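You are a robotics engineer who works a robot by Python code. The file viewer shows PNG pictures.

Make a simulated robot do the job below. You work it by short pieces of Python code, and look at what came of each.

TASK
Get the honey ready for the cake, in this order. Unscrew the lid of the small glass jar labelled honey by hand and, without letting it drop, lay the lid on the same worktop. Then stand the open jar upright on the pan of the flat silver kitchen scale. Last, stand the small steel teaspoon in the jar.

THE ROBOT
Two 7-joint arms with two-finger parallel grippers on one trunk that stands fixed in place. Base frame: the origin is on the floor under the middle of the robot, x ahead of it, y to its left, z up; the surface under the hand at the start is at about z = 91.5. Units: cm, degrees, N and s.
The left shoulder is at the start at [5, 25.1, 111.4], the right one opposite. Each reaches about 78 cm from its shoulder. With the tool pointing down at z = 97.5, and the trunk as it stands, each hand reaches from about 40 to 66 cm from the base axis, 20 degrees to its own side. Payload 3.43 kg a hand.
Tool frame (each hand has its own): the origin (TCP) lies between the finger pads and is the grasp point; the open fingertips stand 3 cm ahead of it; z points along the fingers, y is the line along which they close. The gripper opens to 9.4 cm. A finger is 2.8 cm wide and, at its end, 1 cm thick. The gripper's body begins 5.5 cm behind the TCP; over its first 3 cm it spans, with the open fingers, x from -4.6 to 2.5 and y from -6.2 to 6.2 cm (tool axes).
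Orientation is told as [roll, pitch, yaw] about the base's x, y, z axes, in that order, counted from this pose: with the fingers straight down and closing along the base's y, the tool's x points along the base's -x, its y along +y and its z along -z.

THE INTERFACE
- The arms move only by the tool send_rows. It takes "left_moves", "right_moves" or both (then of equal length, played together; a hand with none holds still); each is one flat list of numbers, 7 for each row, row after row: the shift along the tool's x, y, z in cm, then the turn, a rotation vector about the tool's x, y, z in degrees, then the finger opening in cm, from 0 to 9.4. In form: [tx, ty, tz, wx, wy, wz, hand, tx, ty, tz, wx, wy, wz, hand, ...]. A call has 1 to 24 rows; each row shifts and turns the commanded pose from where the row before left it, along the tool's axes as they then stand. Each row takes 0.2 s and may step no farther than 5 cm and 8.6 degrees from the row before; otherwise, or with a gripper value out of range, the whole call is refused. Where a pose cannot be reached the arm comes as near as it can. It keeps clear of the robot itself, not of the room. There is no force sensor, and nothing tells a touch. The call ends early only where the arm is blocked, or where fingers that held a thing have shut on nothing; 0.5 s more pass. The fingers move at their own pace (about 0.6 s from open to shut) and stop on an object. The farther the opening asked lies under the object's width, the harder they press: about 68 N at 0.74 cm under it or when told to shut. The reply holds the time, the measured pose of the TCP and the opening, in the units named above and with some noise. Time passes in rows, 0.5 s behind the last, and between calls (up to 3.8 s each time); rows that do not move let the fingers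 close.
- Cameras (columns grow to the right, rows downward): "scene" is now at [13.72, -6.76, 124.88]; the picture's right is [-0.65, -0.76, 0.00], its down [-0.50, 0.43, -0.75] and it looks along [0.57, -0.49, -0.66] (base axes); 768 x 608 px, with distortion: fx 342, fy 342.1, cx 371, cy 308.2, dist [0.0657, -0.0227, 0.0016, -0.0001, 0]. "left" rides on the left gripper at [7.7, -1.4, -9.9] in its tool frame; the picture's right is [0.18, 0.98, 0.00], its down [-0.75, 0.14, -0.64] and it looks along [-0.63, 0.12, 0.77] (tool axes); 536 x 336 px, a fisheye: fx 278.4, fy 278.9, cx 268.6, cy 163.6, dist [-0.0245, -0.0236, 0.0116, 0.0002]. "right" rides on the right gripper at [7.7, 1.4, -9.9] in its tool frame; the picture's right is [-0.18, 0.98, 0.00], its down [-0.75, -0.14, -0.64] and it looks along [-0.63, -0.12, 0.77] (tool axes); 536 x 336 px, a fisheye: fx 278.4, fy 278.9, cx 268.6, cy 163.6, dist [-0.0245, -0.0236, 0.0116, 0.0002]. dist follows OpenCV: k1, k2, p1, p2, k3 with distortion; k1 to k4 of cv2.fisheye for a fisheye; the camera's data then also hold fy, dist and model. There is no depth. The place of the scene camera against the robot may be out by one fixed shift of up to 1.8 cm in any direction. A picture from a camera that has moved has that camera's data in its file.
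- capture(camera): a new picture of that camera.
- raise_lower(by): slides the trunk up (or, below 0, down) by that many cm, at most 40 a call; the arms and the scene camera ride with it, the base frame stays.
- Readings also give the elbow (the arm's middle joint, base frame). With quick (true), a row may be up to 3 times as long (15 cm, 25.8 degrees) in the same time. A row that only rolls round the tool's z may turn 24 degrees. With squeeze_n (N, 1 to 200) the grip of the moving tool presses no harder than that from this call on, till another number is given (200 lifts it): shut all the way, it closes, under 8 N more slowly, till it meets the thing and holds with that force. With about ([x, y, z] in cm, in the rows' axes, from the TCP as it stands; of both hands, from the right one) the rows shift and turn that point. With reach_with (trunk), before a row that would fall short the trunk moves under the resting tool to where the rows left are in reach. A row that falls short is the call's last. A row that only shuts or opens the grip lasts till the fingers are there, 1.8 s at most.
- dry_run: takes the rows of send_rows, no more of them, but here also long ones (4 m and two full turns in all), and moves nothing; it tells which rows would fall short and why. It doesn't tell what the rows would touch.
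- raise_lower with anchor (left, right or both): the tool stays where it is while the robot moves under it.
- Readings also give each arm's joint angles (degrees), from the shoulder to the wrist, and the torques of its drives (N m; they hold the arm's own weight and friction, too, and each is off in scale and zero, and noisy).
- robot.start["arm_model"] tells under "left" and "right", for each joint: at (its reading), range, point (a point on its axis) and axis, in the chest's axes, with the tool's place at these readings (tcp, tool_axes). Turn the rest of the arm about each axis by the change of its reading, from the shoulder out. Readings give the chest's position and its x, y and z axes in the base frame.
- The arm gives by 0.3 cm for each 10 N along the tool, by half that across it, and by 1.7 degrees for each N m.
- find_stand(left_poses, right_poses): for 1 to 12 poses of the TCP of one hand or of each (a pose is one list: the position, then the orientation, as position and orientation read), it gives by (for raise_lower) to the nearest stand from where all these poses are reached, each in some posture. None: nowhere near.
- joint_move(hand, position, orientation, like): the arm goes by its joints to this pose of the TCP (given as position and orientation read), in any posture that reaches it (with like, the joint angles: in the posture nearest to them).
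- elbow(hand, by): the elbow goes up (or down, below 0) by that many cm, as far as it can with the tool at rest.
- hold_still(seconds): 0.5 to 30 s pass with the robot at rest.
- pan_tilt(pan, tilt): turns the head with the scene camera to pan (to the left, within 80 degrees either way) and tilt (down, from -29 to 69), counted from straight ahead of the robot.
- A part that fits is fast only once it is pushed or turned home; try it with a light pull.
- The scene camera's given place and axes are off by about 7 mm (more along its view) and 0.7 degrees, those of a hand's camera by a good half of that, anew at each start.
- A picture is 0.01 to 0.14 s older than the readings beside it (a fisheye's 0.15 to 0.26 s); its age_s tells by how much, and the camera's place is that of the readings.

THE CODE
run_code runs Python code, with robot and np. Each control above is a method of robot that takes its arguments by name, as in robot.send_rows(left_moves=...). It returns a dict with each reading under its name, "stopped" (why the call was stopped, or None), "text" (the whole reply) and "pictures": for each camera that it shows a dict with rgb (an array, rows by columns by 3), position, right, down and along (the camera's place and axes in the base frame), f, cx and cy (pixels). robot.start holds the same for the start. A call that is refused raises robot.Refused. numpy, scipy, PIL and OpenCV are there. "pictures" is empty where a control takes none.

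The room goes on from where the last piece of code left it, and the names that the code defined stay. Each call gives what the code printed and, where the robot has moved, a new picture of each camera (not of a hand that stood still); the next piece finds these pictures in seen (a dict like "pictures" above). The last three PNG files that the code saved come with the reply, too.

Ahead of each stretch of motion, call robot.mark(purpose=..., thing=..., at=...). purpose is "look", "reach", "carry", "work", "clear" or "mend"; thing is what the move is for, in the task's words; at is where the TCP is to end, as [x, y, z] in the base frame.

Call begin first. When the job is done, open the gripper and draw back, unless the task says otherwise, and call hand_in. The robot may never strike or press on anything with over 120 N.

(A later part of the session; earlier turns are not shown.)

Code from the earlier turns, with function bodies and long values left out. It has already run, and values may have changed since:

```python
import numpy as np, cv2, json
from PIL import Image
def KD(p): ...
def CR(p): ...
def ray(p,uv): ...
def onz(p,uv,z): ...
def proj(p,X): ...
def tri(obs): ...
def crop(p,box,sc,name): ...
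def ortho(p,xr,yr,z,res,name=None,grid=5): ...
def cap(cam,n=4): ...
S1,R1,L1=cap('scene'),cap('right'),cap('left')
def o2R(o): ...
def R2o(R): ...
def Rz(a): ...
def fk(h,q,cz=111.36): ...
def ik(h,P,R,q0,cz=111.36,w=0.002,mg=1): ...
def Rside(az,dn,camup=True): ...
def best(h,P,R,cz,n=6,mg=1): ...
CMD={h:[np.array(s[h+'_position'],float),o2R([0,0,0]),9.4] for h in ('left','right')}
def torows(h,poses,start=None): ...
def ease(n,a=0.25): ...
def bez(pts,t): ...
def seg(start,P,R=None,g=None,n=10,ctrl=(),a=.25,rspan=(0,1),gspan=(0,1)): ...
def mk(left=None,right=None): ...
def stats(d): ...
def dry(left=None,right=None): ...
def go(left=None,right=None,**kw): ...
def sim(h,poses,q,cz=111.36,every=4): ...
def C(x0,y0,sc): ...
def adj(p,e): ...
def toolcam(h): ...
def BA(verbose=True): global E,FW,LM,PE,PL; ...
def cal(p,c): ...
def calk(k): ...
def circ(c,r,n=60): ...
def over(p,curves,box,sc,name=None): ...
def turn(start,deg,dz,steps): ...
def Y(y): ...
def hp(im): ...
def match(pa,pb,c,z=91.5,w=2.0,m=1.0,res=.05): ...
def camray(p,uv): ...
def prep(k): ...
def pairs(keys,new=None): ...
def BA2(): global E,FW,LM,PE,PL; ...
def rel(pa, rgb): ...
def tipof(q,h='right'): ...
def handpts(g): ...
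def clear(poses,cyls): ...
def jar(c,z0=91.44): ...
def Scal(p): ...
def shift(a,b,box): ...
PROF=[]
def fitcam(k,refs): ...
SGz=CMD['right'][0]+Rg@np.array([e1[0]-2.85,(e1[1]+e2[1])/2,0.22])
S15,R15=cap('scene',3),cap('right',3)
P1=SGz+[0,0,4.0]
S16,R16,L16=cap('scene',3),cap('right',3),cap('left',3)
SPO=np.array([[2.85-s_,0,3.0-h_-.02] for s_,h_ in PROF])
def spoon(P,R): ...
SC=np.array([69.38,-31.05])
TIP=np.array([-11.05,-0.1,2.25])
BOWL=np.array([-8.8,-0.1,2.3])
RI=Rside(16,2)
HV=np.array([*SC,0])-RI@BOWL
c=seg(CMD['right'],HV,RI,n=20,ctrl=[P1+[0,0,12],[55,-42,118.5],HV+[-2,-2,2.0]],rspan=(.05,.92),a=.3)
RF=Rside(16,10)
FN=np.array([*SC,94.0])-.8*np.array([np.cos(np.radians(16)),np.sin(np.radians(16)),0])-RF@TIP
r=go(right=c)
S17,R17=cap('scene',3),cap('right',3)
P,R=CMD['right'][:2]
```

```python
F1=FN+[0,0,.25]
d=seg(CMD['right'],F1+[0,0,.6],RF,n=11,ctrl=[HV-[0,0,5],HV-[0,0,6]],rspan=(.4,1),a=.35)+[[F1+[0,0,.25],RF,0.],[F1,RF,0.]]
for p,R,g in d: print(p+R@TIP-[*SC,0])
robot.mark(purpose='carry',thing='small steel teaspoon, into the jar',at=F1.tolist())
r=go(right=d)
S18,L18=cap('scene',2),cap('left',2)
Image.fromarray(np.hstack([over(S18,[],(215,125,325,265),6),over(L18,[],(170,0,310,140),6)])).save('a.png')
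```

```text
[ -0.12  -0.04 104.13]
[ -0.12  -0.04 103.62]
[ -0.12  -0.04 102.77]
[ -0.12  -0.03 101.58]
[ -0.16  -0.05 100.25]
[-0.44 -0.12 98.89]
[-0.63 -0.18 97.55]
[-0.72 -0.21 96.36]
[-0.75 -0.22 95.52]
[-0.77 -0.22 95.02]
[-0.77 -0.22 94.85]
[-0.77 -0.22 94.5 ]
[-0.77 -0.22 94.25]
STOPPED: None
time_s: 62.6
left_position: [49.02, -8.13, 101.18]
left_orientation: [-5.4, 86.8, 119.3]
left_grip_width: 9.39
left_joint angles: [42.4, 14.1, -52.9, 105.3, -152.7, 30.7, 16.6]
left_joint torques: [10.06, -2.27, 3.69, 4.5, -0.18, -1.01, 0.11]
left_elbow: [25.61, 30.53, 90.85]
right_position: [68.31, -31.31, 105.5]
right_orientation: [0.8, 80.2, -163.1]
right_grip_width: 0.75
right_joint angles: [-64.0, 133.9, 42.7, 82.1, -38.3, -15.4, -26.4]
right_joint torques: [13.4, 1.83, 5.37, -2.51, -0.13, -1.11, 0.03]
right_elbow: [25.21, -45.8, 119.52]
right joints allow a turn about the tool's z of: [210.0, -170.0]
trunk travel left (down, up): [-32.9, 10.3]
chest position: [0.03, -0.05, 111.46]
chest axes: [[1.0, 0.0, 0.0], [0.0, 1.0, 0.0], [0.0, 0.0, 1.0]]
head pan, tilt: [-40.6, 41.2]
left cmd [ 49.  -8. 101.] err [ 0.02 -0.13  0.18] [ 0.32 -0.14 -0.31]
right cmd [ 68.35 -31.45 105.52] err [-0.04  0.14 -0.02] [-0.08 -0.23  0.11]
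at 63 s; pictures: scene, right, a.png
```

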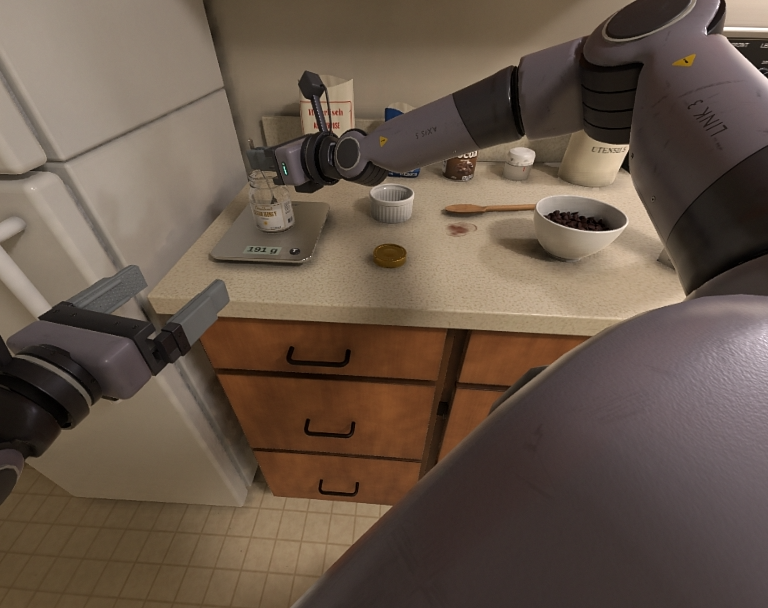

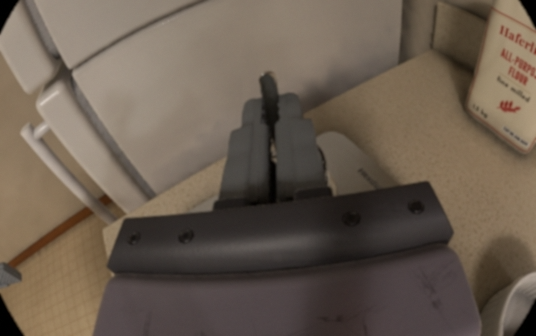

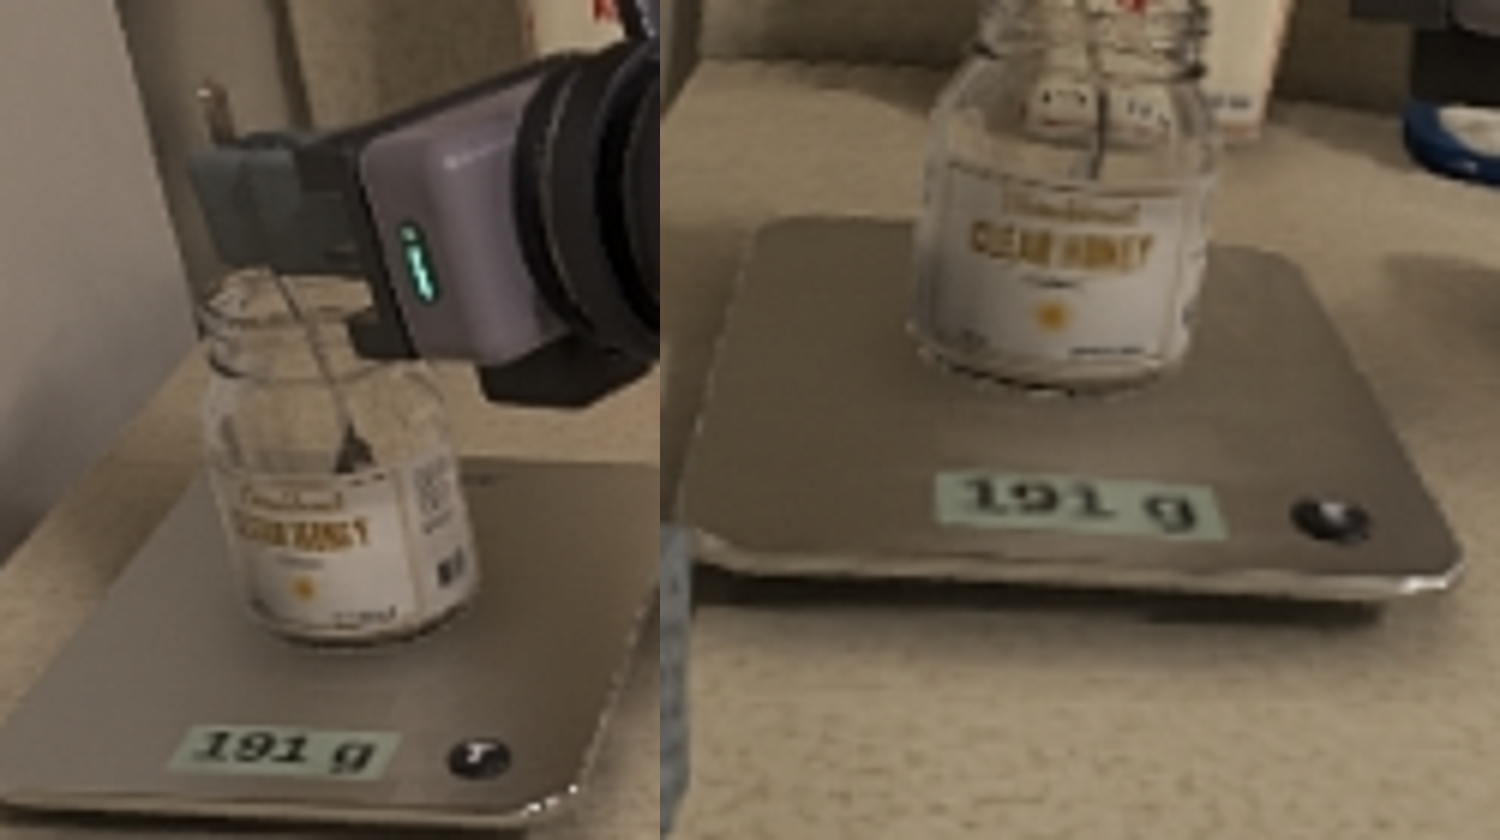

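```python
F2=F1-[0,0,.5]
robot.mark(purpose='carry',thing='small steel teaspoon, into the jar',at=F2.tolist())
r=go(right=seg(CMD['right'],F2,n=3,a=.3))
S19,L19=cap('scene',2),cap('left',2)
Image.fromarray(np.hstack([over(S19,[],(215,125,325,265),6),over(L19,[],(170,0,310,140),6)])).save('a.png')
```

```text
STOPPED: None
time_s: 63.6
left_position: [49.02, -8.12, 101.18]
left_orientation: [-5.4, 86.8, 119.3]
left_grip_width: 9.39
left_joint angles: [42.4, 14.1, -52.9, 105.3, -152.7, 30.7, 16.6]
left_joint torques: [9.97, -2.76, 3.92, 4.53, -0.2, -1.05, 0.07]
left_elbow: [25.61, 30.53, 90.85]
right_position: [68.27, -31.39, 105.06]
right_orientation: [0.8, 80.1, -163.0]
right_grip_width: 0.75
right_joint angles: [-65.0, 133.8, 43.3, 81.8, -39.0, -15.6, -26.1]
right_joint torques: [13.18, 1.97, 5.32, -2.18, 0.04, -1.15, 0.0]
right_elbow: [25.36, -45.71, 119.27]
right joints allow a turn about the tool's z of: [200.0, -170.0]
trunk travel left (down, up): [-32.9, 10.3]
chest position: [0.03, -0.05, 111.46]
chest axes: [[1.0, 0.0, 0.0], [0.0, 1.0, 0.0], [0.0, 0.0, 1.0]]
head pan, tilt: [-40.6, 41.2]
left cmd [ 49.  -8. 101.] err [ 0.02 -0.12  0.18] [ 0.32 -0.14 -0.31]
right cmd [ 68.35 -31.45 105.02] err [-0.08  0.06  0.04] [-0.1  -0.14  0.21]
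at 64 s; pictures: scene, right, a.png
```

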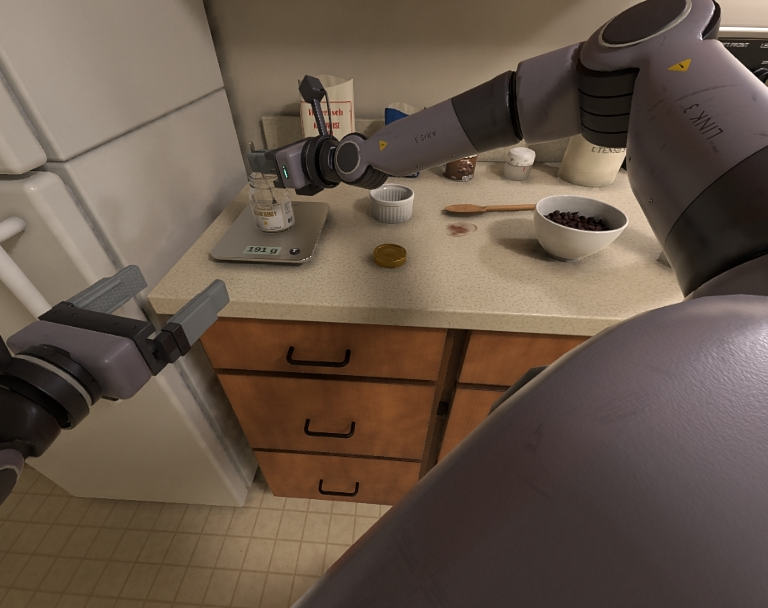

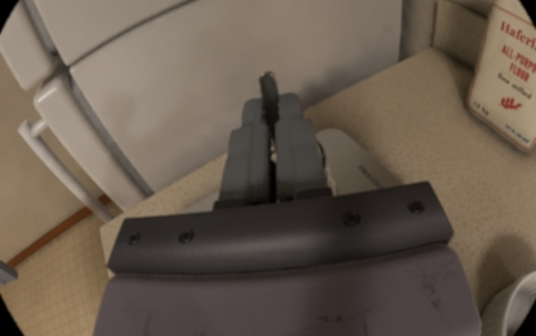

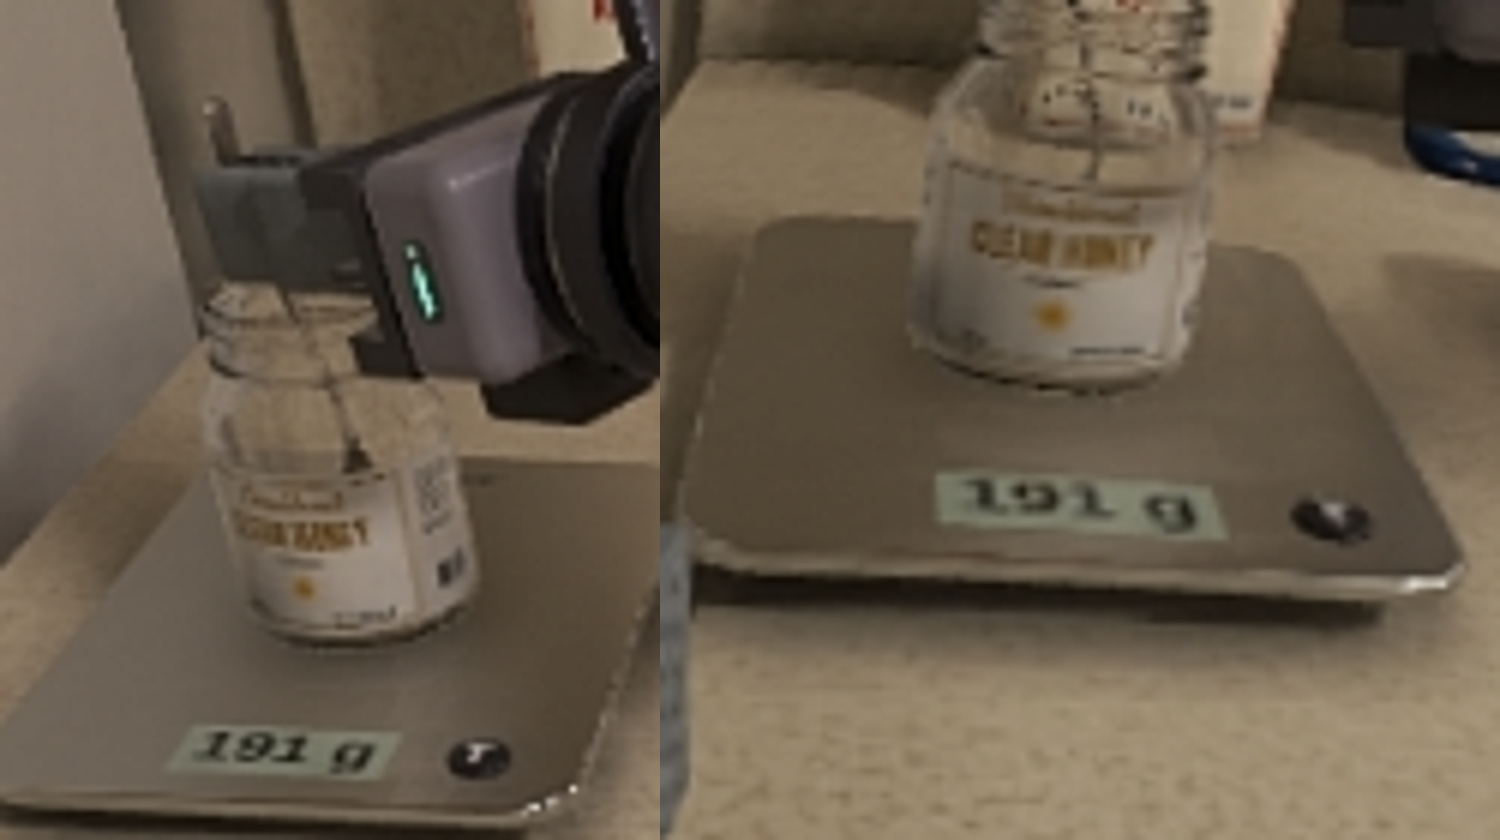

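```python
F3=F2-[0,0,.17]
BK=F3-14*RF[:,2]+[0,0,5]
d=[[F3,RF,0.],[F3,RF,0.],[F3,RF,1.3],[F3,RF,2.2],[F3,RF,3.5],[F3,RF,3.5]]
d+=seg(d[-1],BK,Rside(16,18),g=9.4,n=11,ctrl=[F3-6*RF[:,2]+[0,0,1]],a=.4,rspan=(.2,1))
if 'every row' in dry(right=d)['text']:
    robot.mark(purpose='clear',thing='small steel teaspoon',at=BK.tolist())
    r=go(right=d)
    S20,L20,R20=cap('scene',2),cap('left',2),cap('right',2)
    Image.fromarray(np.hstack([over(S20,[],(215,125,325,265),6),over(L20,[],(170,0,310,140),6)])).save('a.png')
    Image.fromarray(np.vstack([over(p,[],(140,60,768,340),2) for p in (S1,S20)])).save('b.png')
```

```text
right_moves 17 max step 2.37 max turn 1.51
every row is in reach
STOPPED: None
time_s: 67.9
left_position: [49.02, -8.13, 101.18]
left_orientation: [-5.4, 86.8, 119.3]
left_grip_width: 9.39
left_joint angles: [42.4, 14.1, -52.9, 105.3, -152.7, 30.7, 16.6]
left_joint torques: [9.79, -3.26, 3.67, 4.51, -0.2, -0.99, 0.1]
left_elbow: [25.61, 30.53, 90.85]
right_position: [55.16, -35.37, 112.31]
right_orientation: [-0.3, 72.0, -164.3]
right_grip_width: 9.26
right_joint angles: [-15.9, 128.7, 5.0, 110.4, -19.9, -7.1, -35.9]
right_joint torques: [8.07, 6.44, 4.87, -3.44, -0.03, -0.85, 0.0]
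right_elbow: [12.02, -48.07, 129.02]
right joints allow a turn about the tool's z of: [320.0, -190.0]
trunk travel left (down, up): [-32.9, 10.3]
chest position: [0.03, -0.06, 111.46]
chest axes: [[1.0, 0.0, 0.0], [0.0, 1.0, 0.0001], [0.0, -0.0001, 1.0]]
head pan, tilt: [-40.6, 41.2]
left cmd [ 49.  -8. 101.] err [ 0.02 -0.13  0.18] [ 0.32 -0.14 -0.31]
right cmd [ 55.1  -35.25 112.28] err [ 0.06 -0.12  0.03] [ 0.09  0.03 -0.01]
at 68 s; pictures: scene, right, a.png, b.png
```

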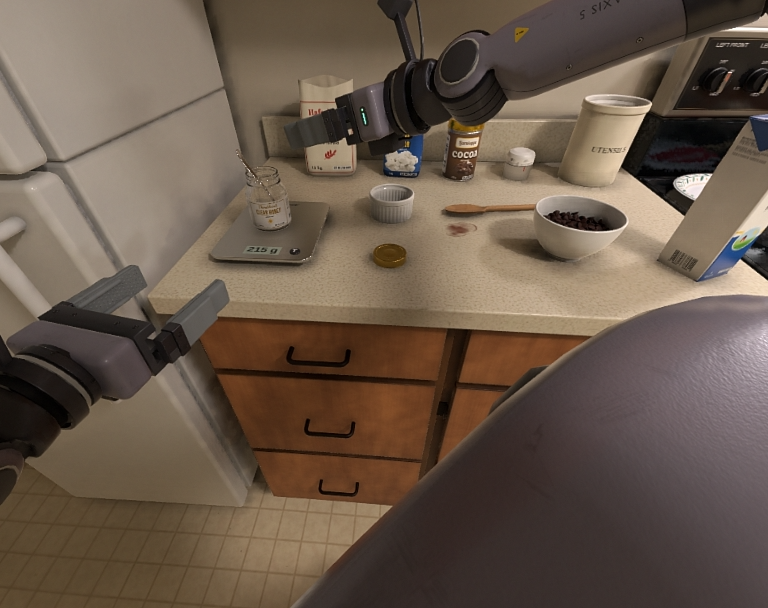

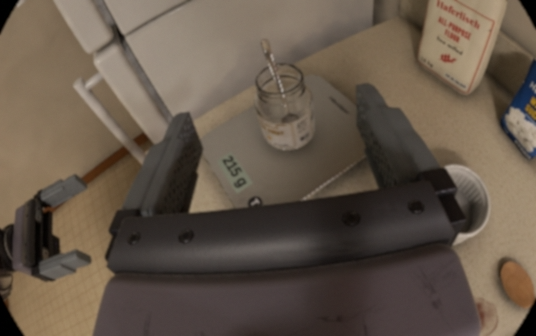

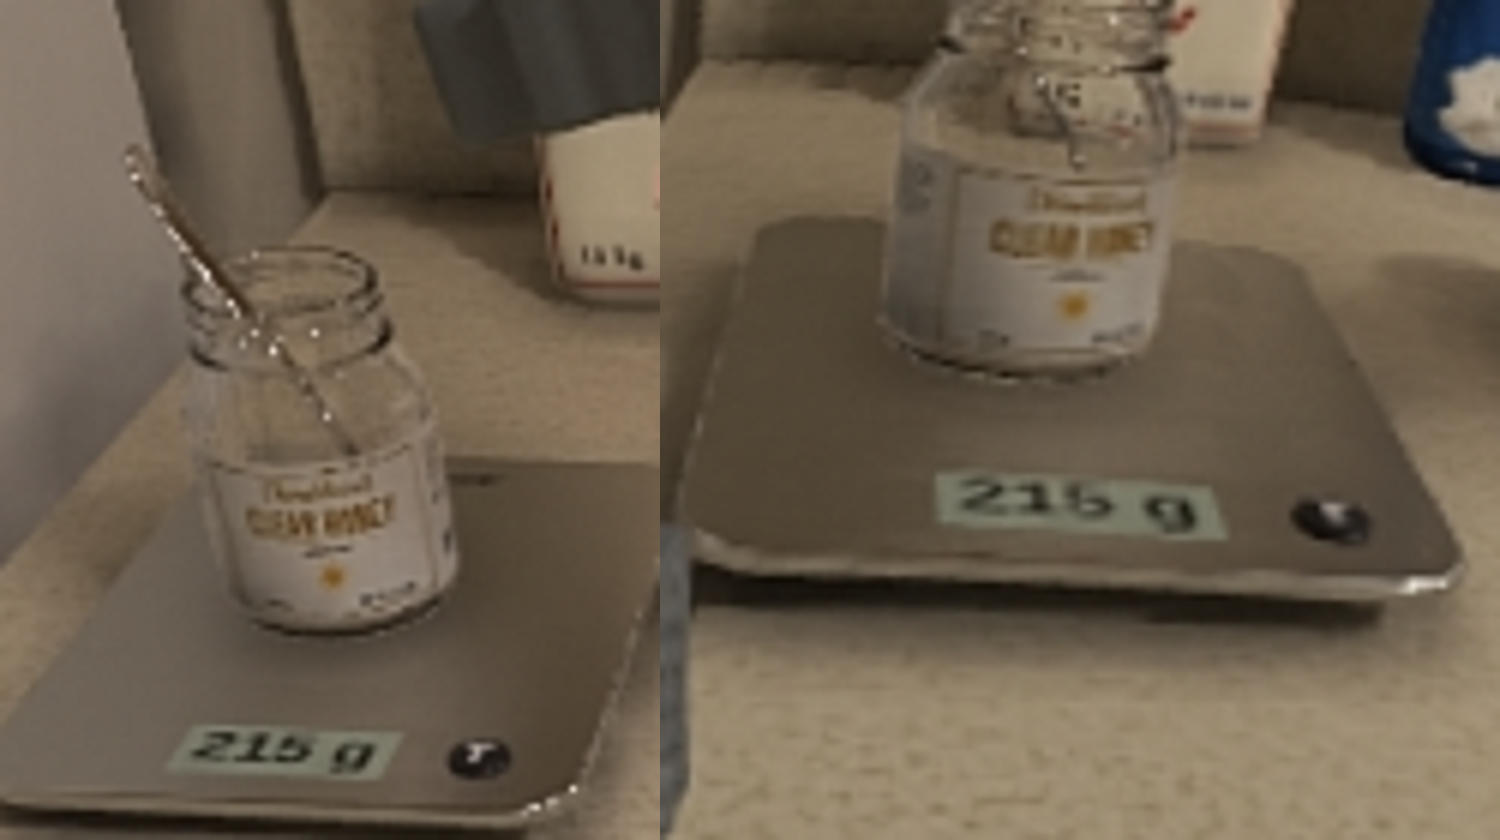

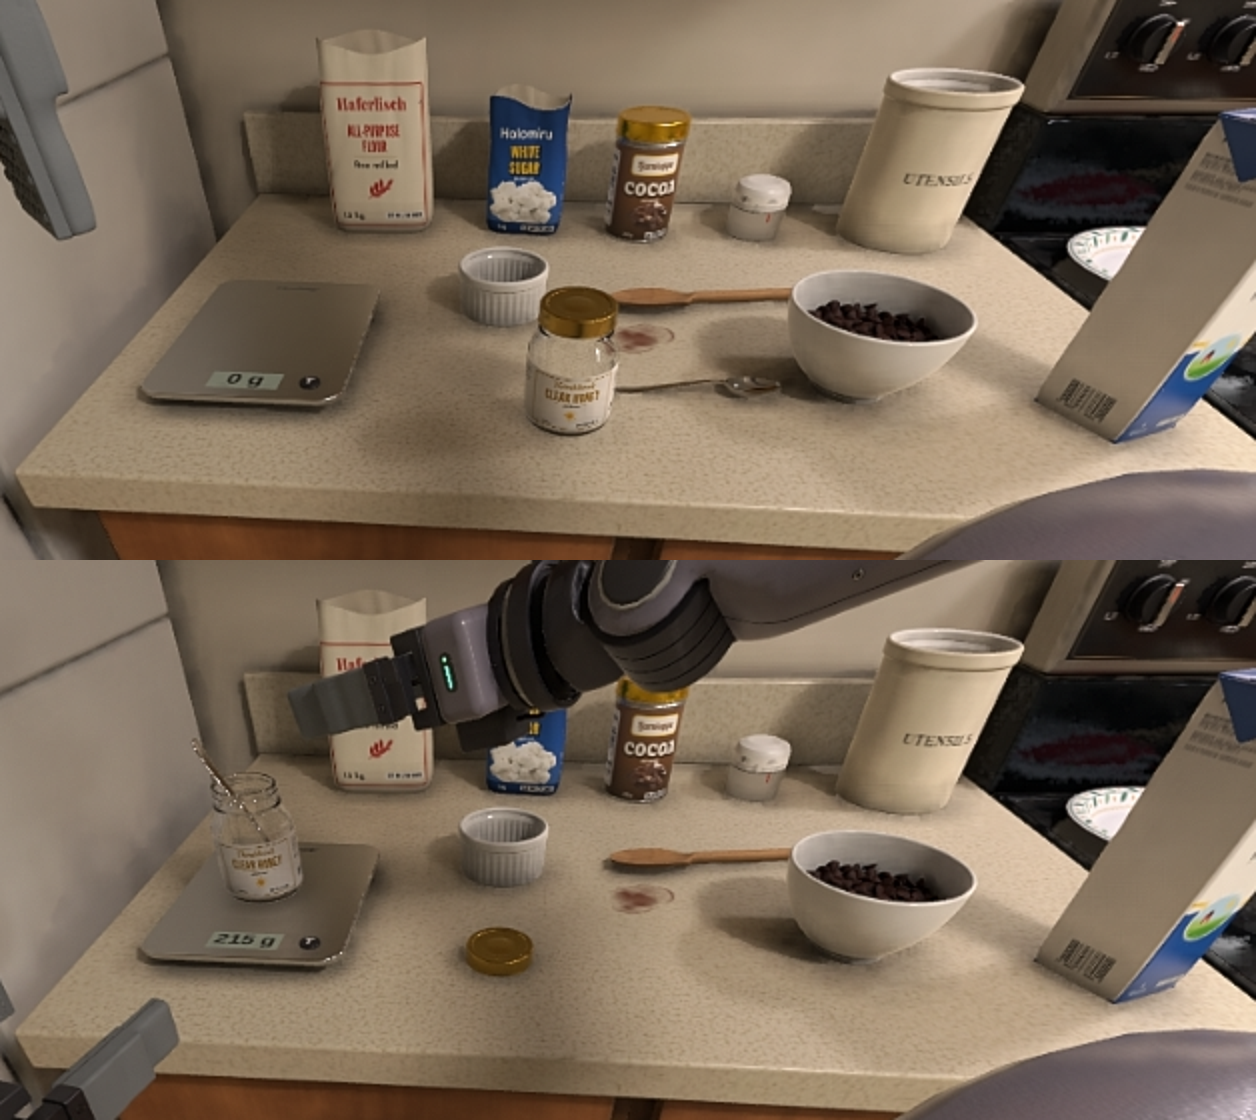

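```python
r=robot.hold_still(seconds=2)
S21,L21,R21=cap('scene',2),cap('left',2),cap('right',2)
Image.fromarray(np.hstack([over(p,[],(170,0,310,110),5) for p in (L20,L21)])).save('a.png')
c_=C(215,125,6); X,e=tri([(Scal(S21),c_(280,283)),(cal(R21,'right'),(279,78))]);print(X,e)
Image.fromarray(np.hstack([over(cal(R20,'right'),[],(200,25,370,210),4),over(cal(R21,'right'),jar(X[:2],93.15),(200,25,370,210),4)])).save('b.png')
print(shift(L20,L21,(205,10,260,65)))
```

```text
[ 70.74 -31.   102.66] [0.05, 0.05]
((-0.0839631831843306, -0.052592166356575376), 0.9556744023164113)
at 70 s; pictures: scene, a.png, b.png
```

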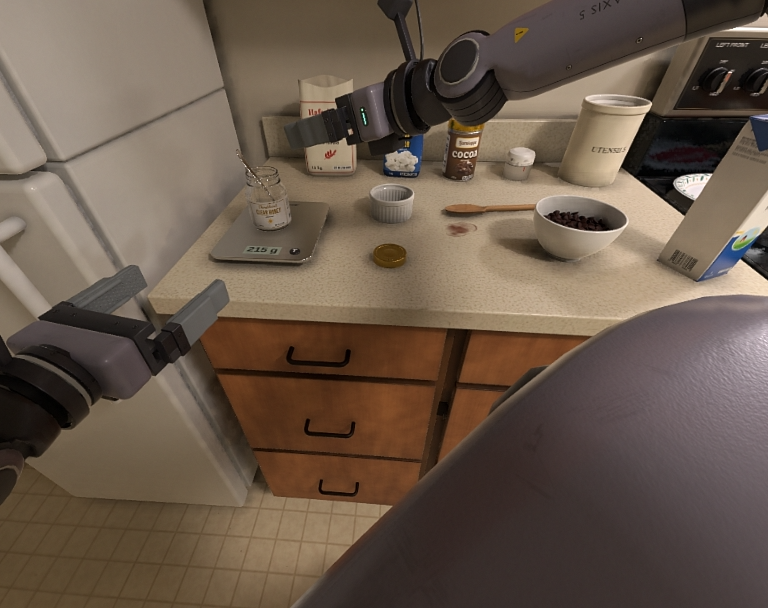

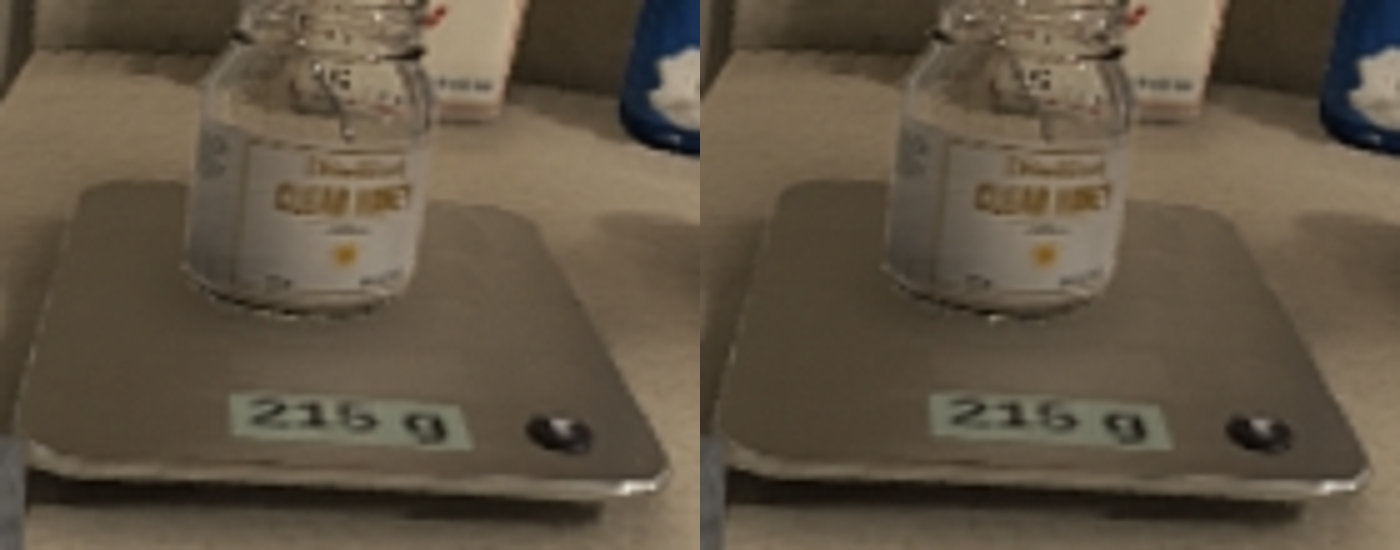

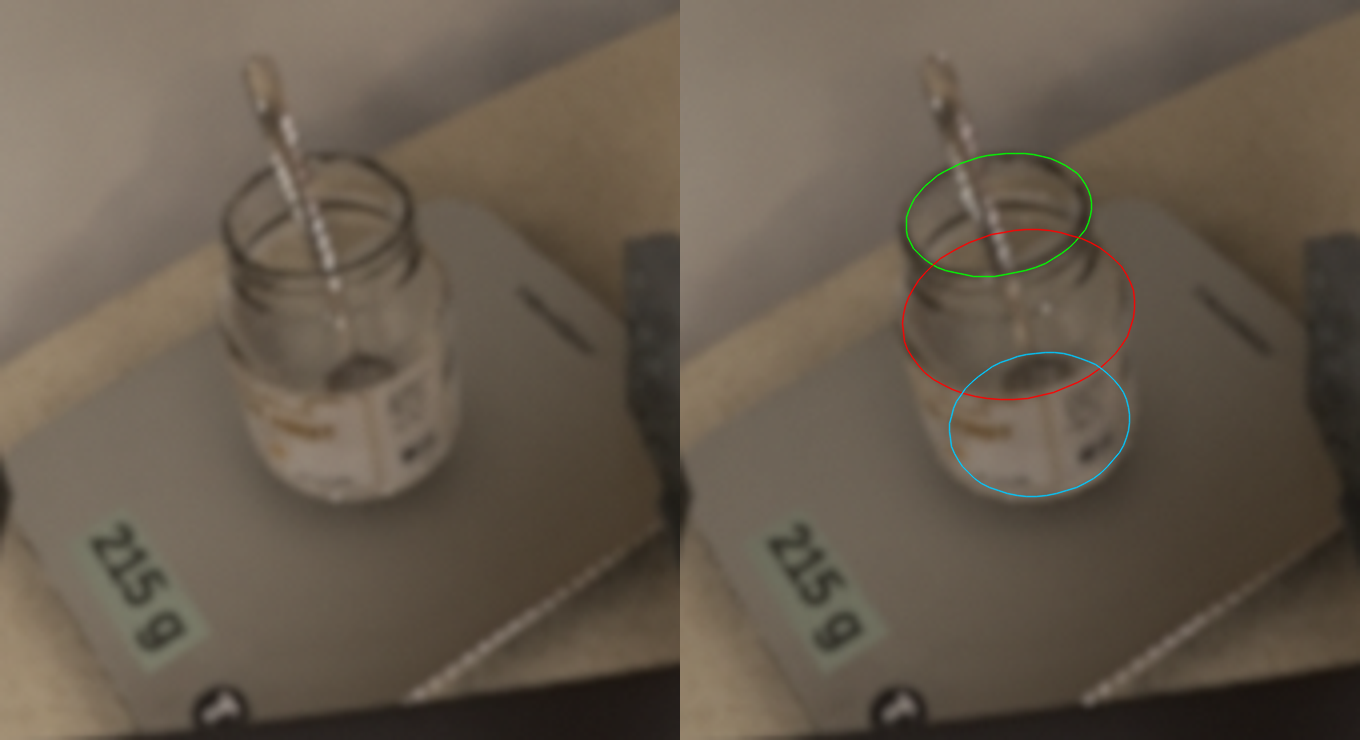

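Request:
hand_in()

```text
Handed in.
```

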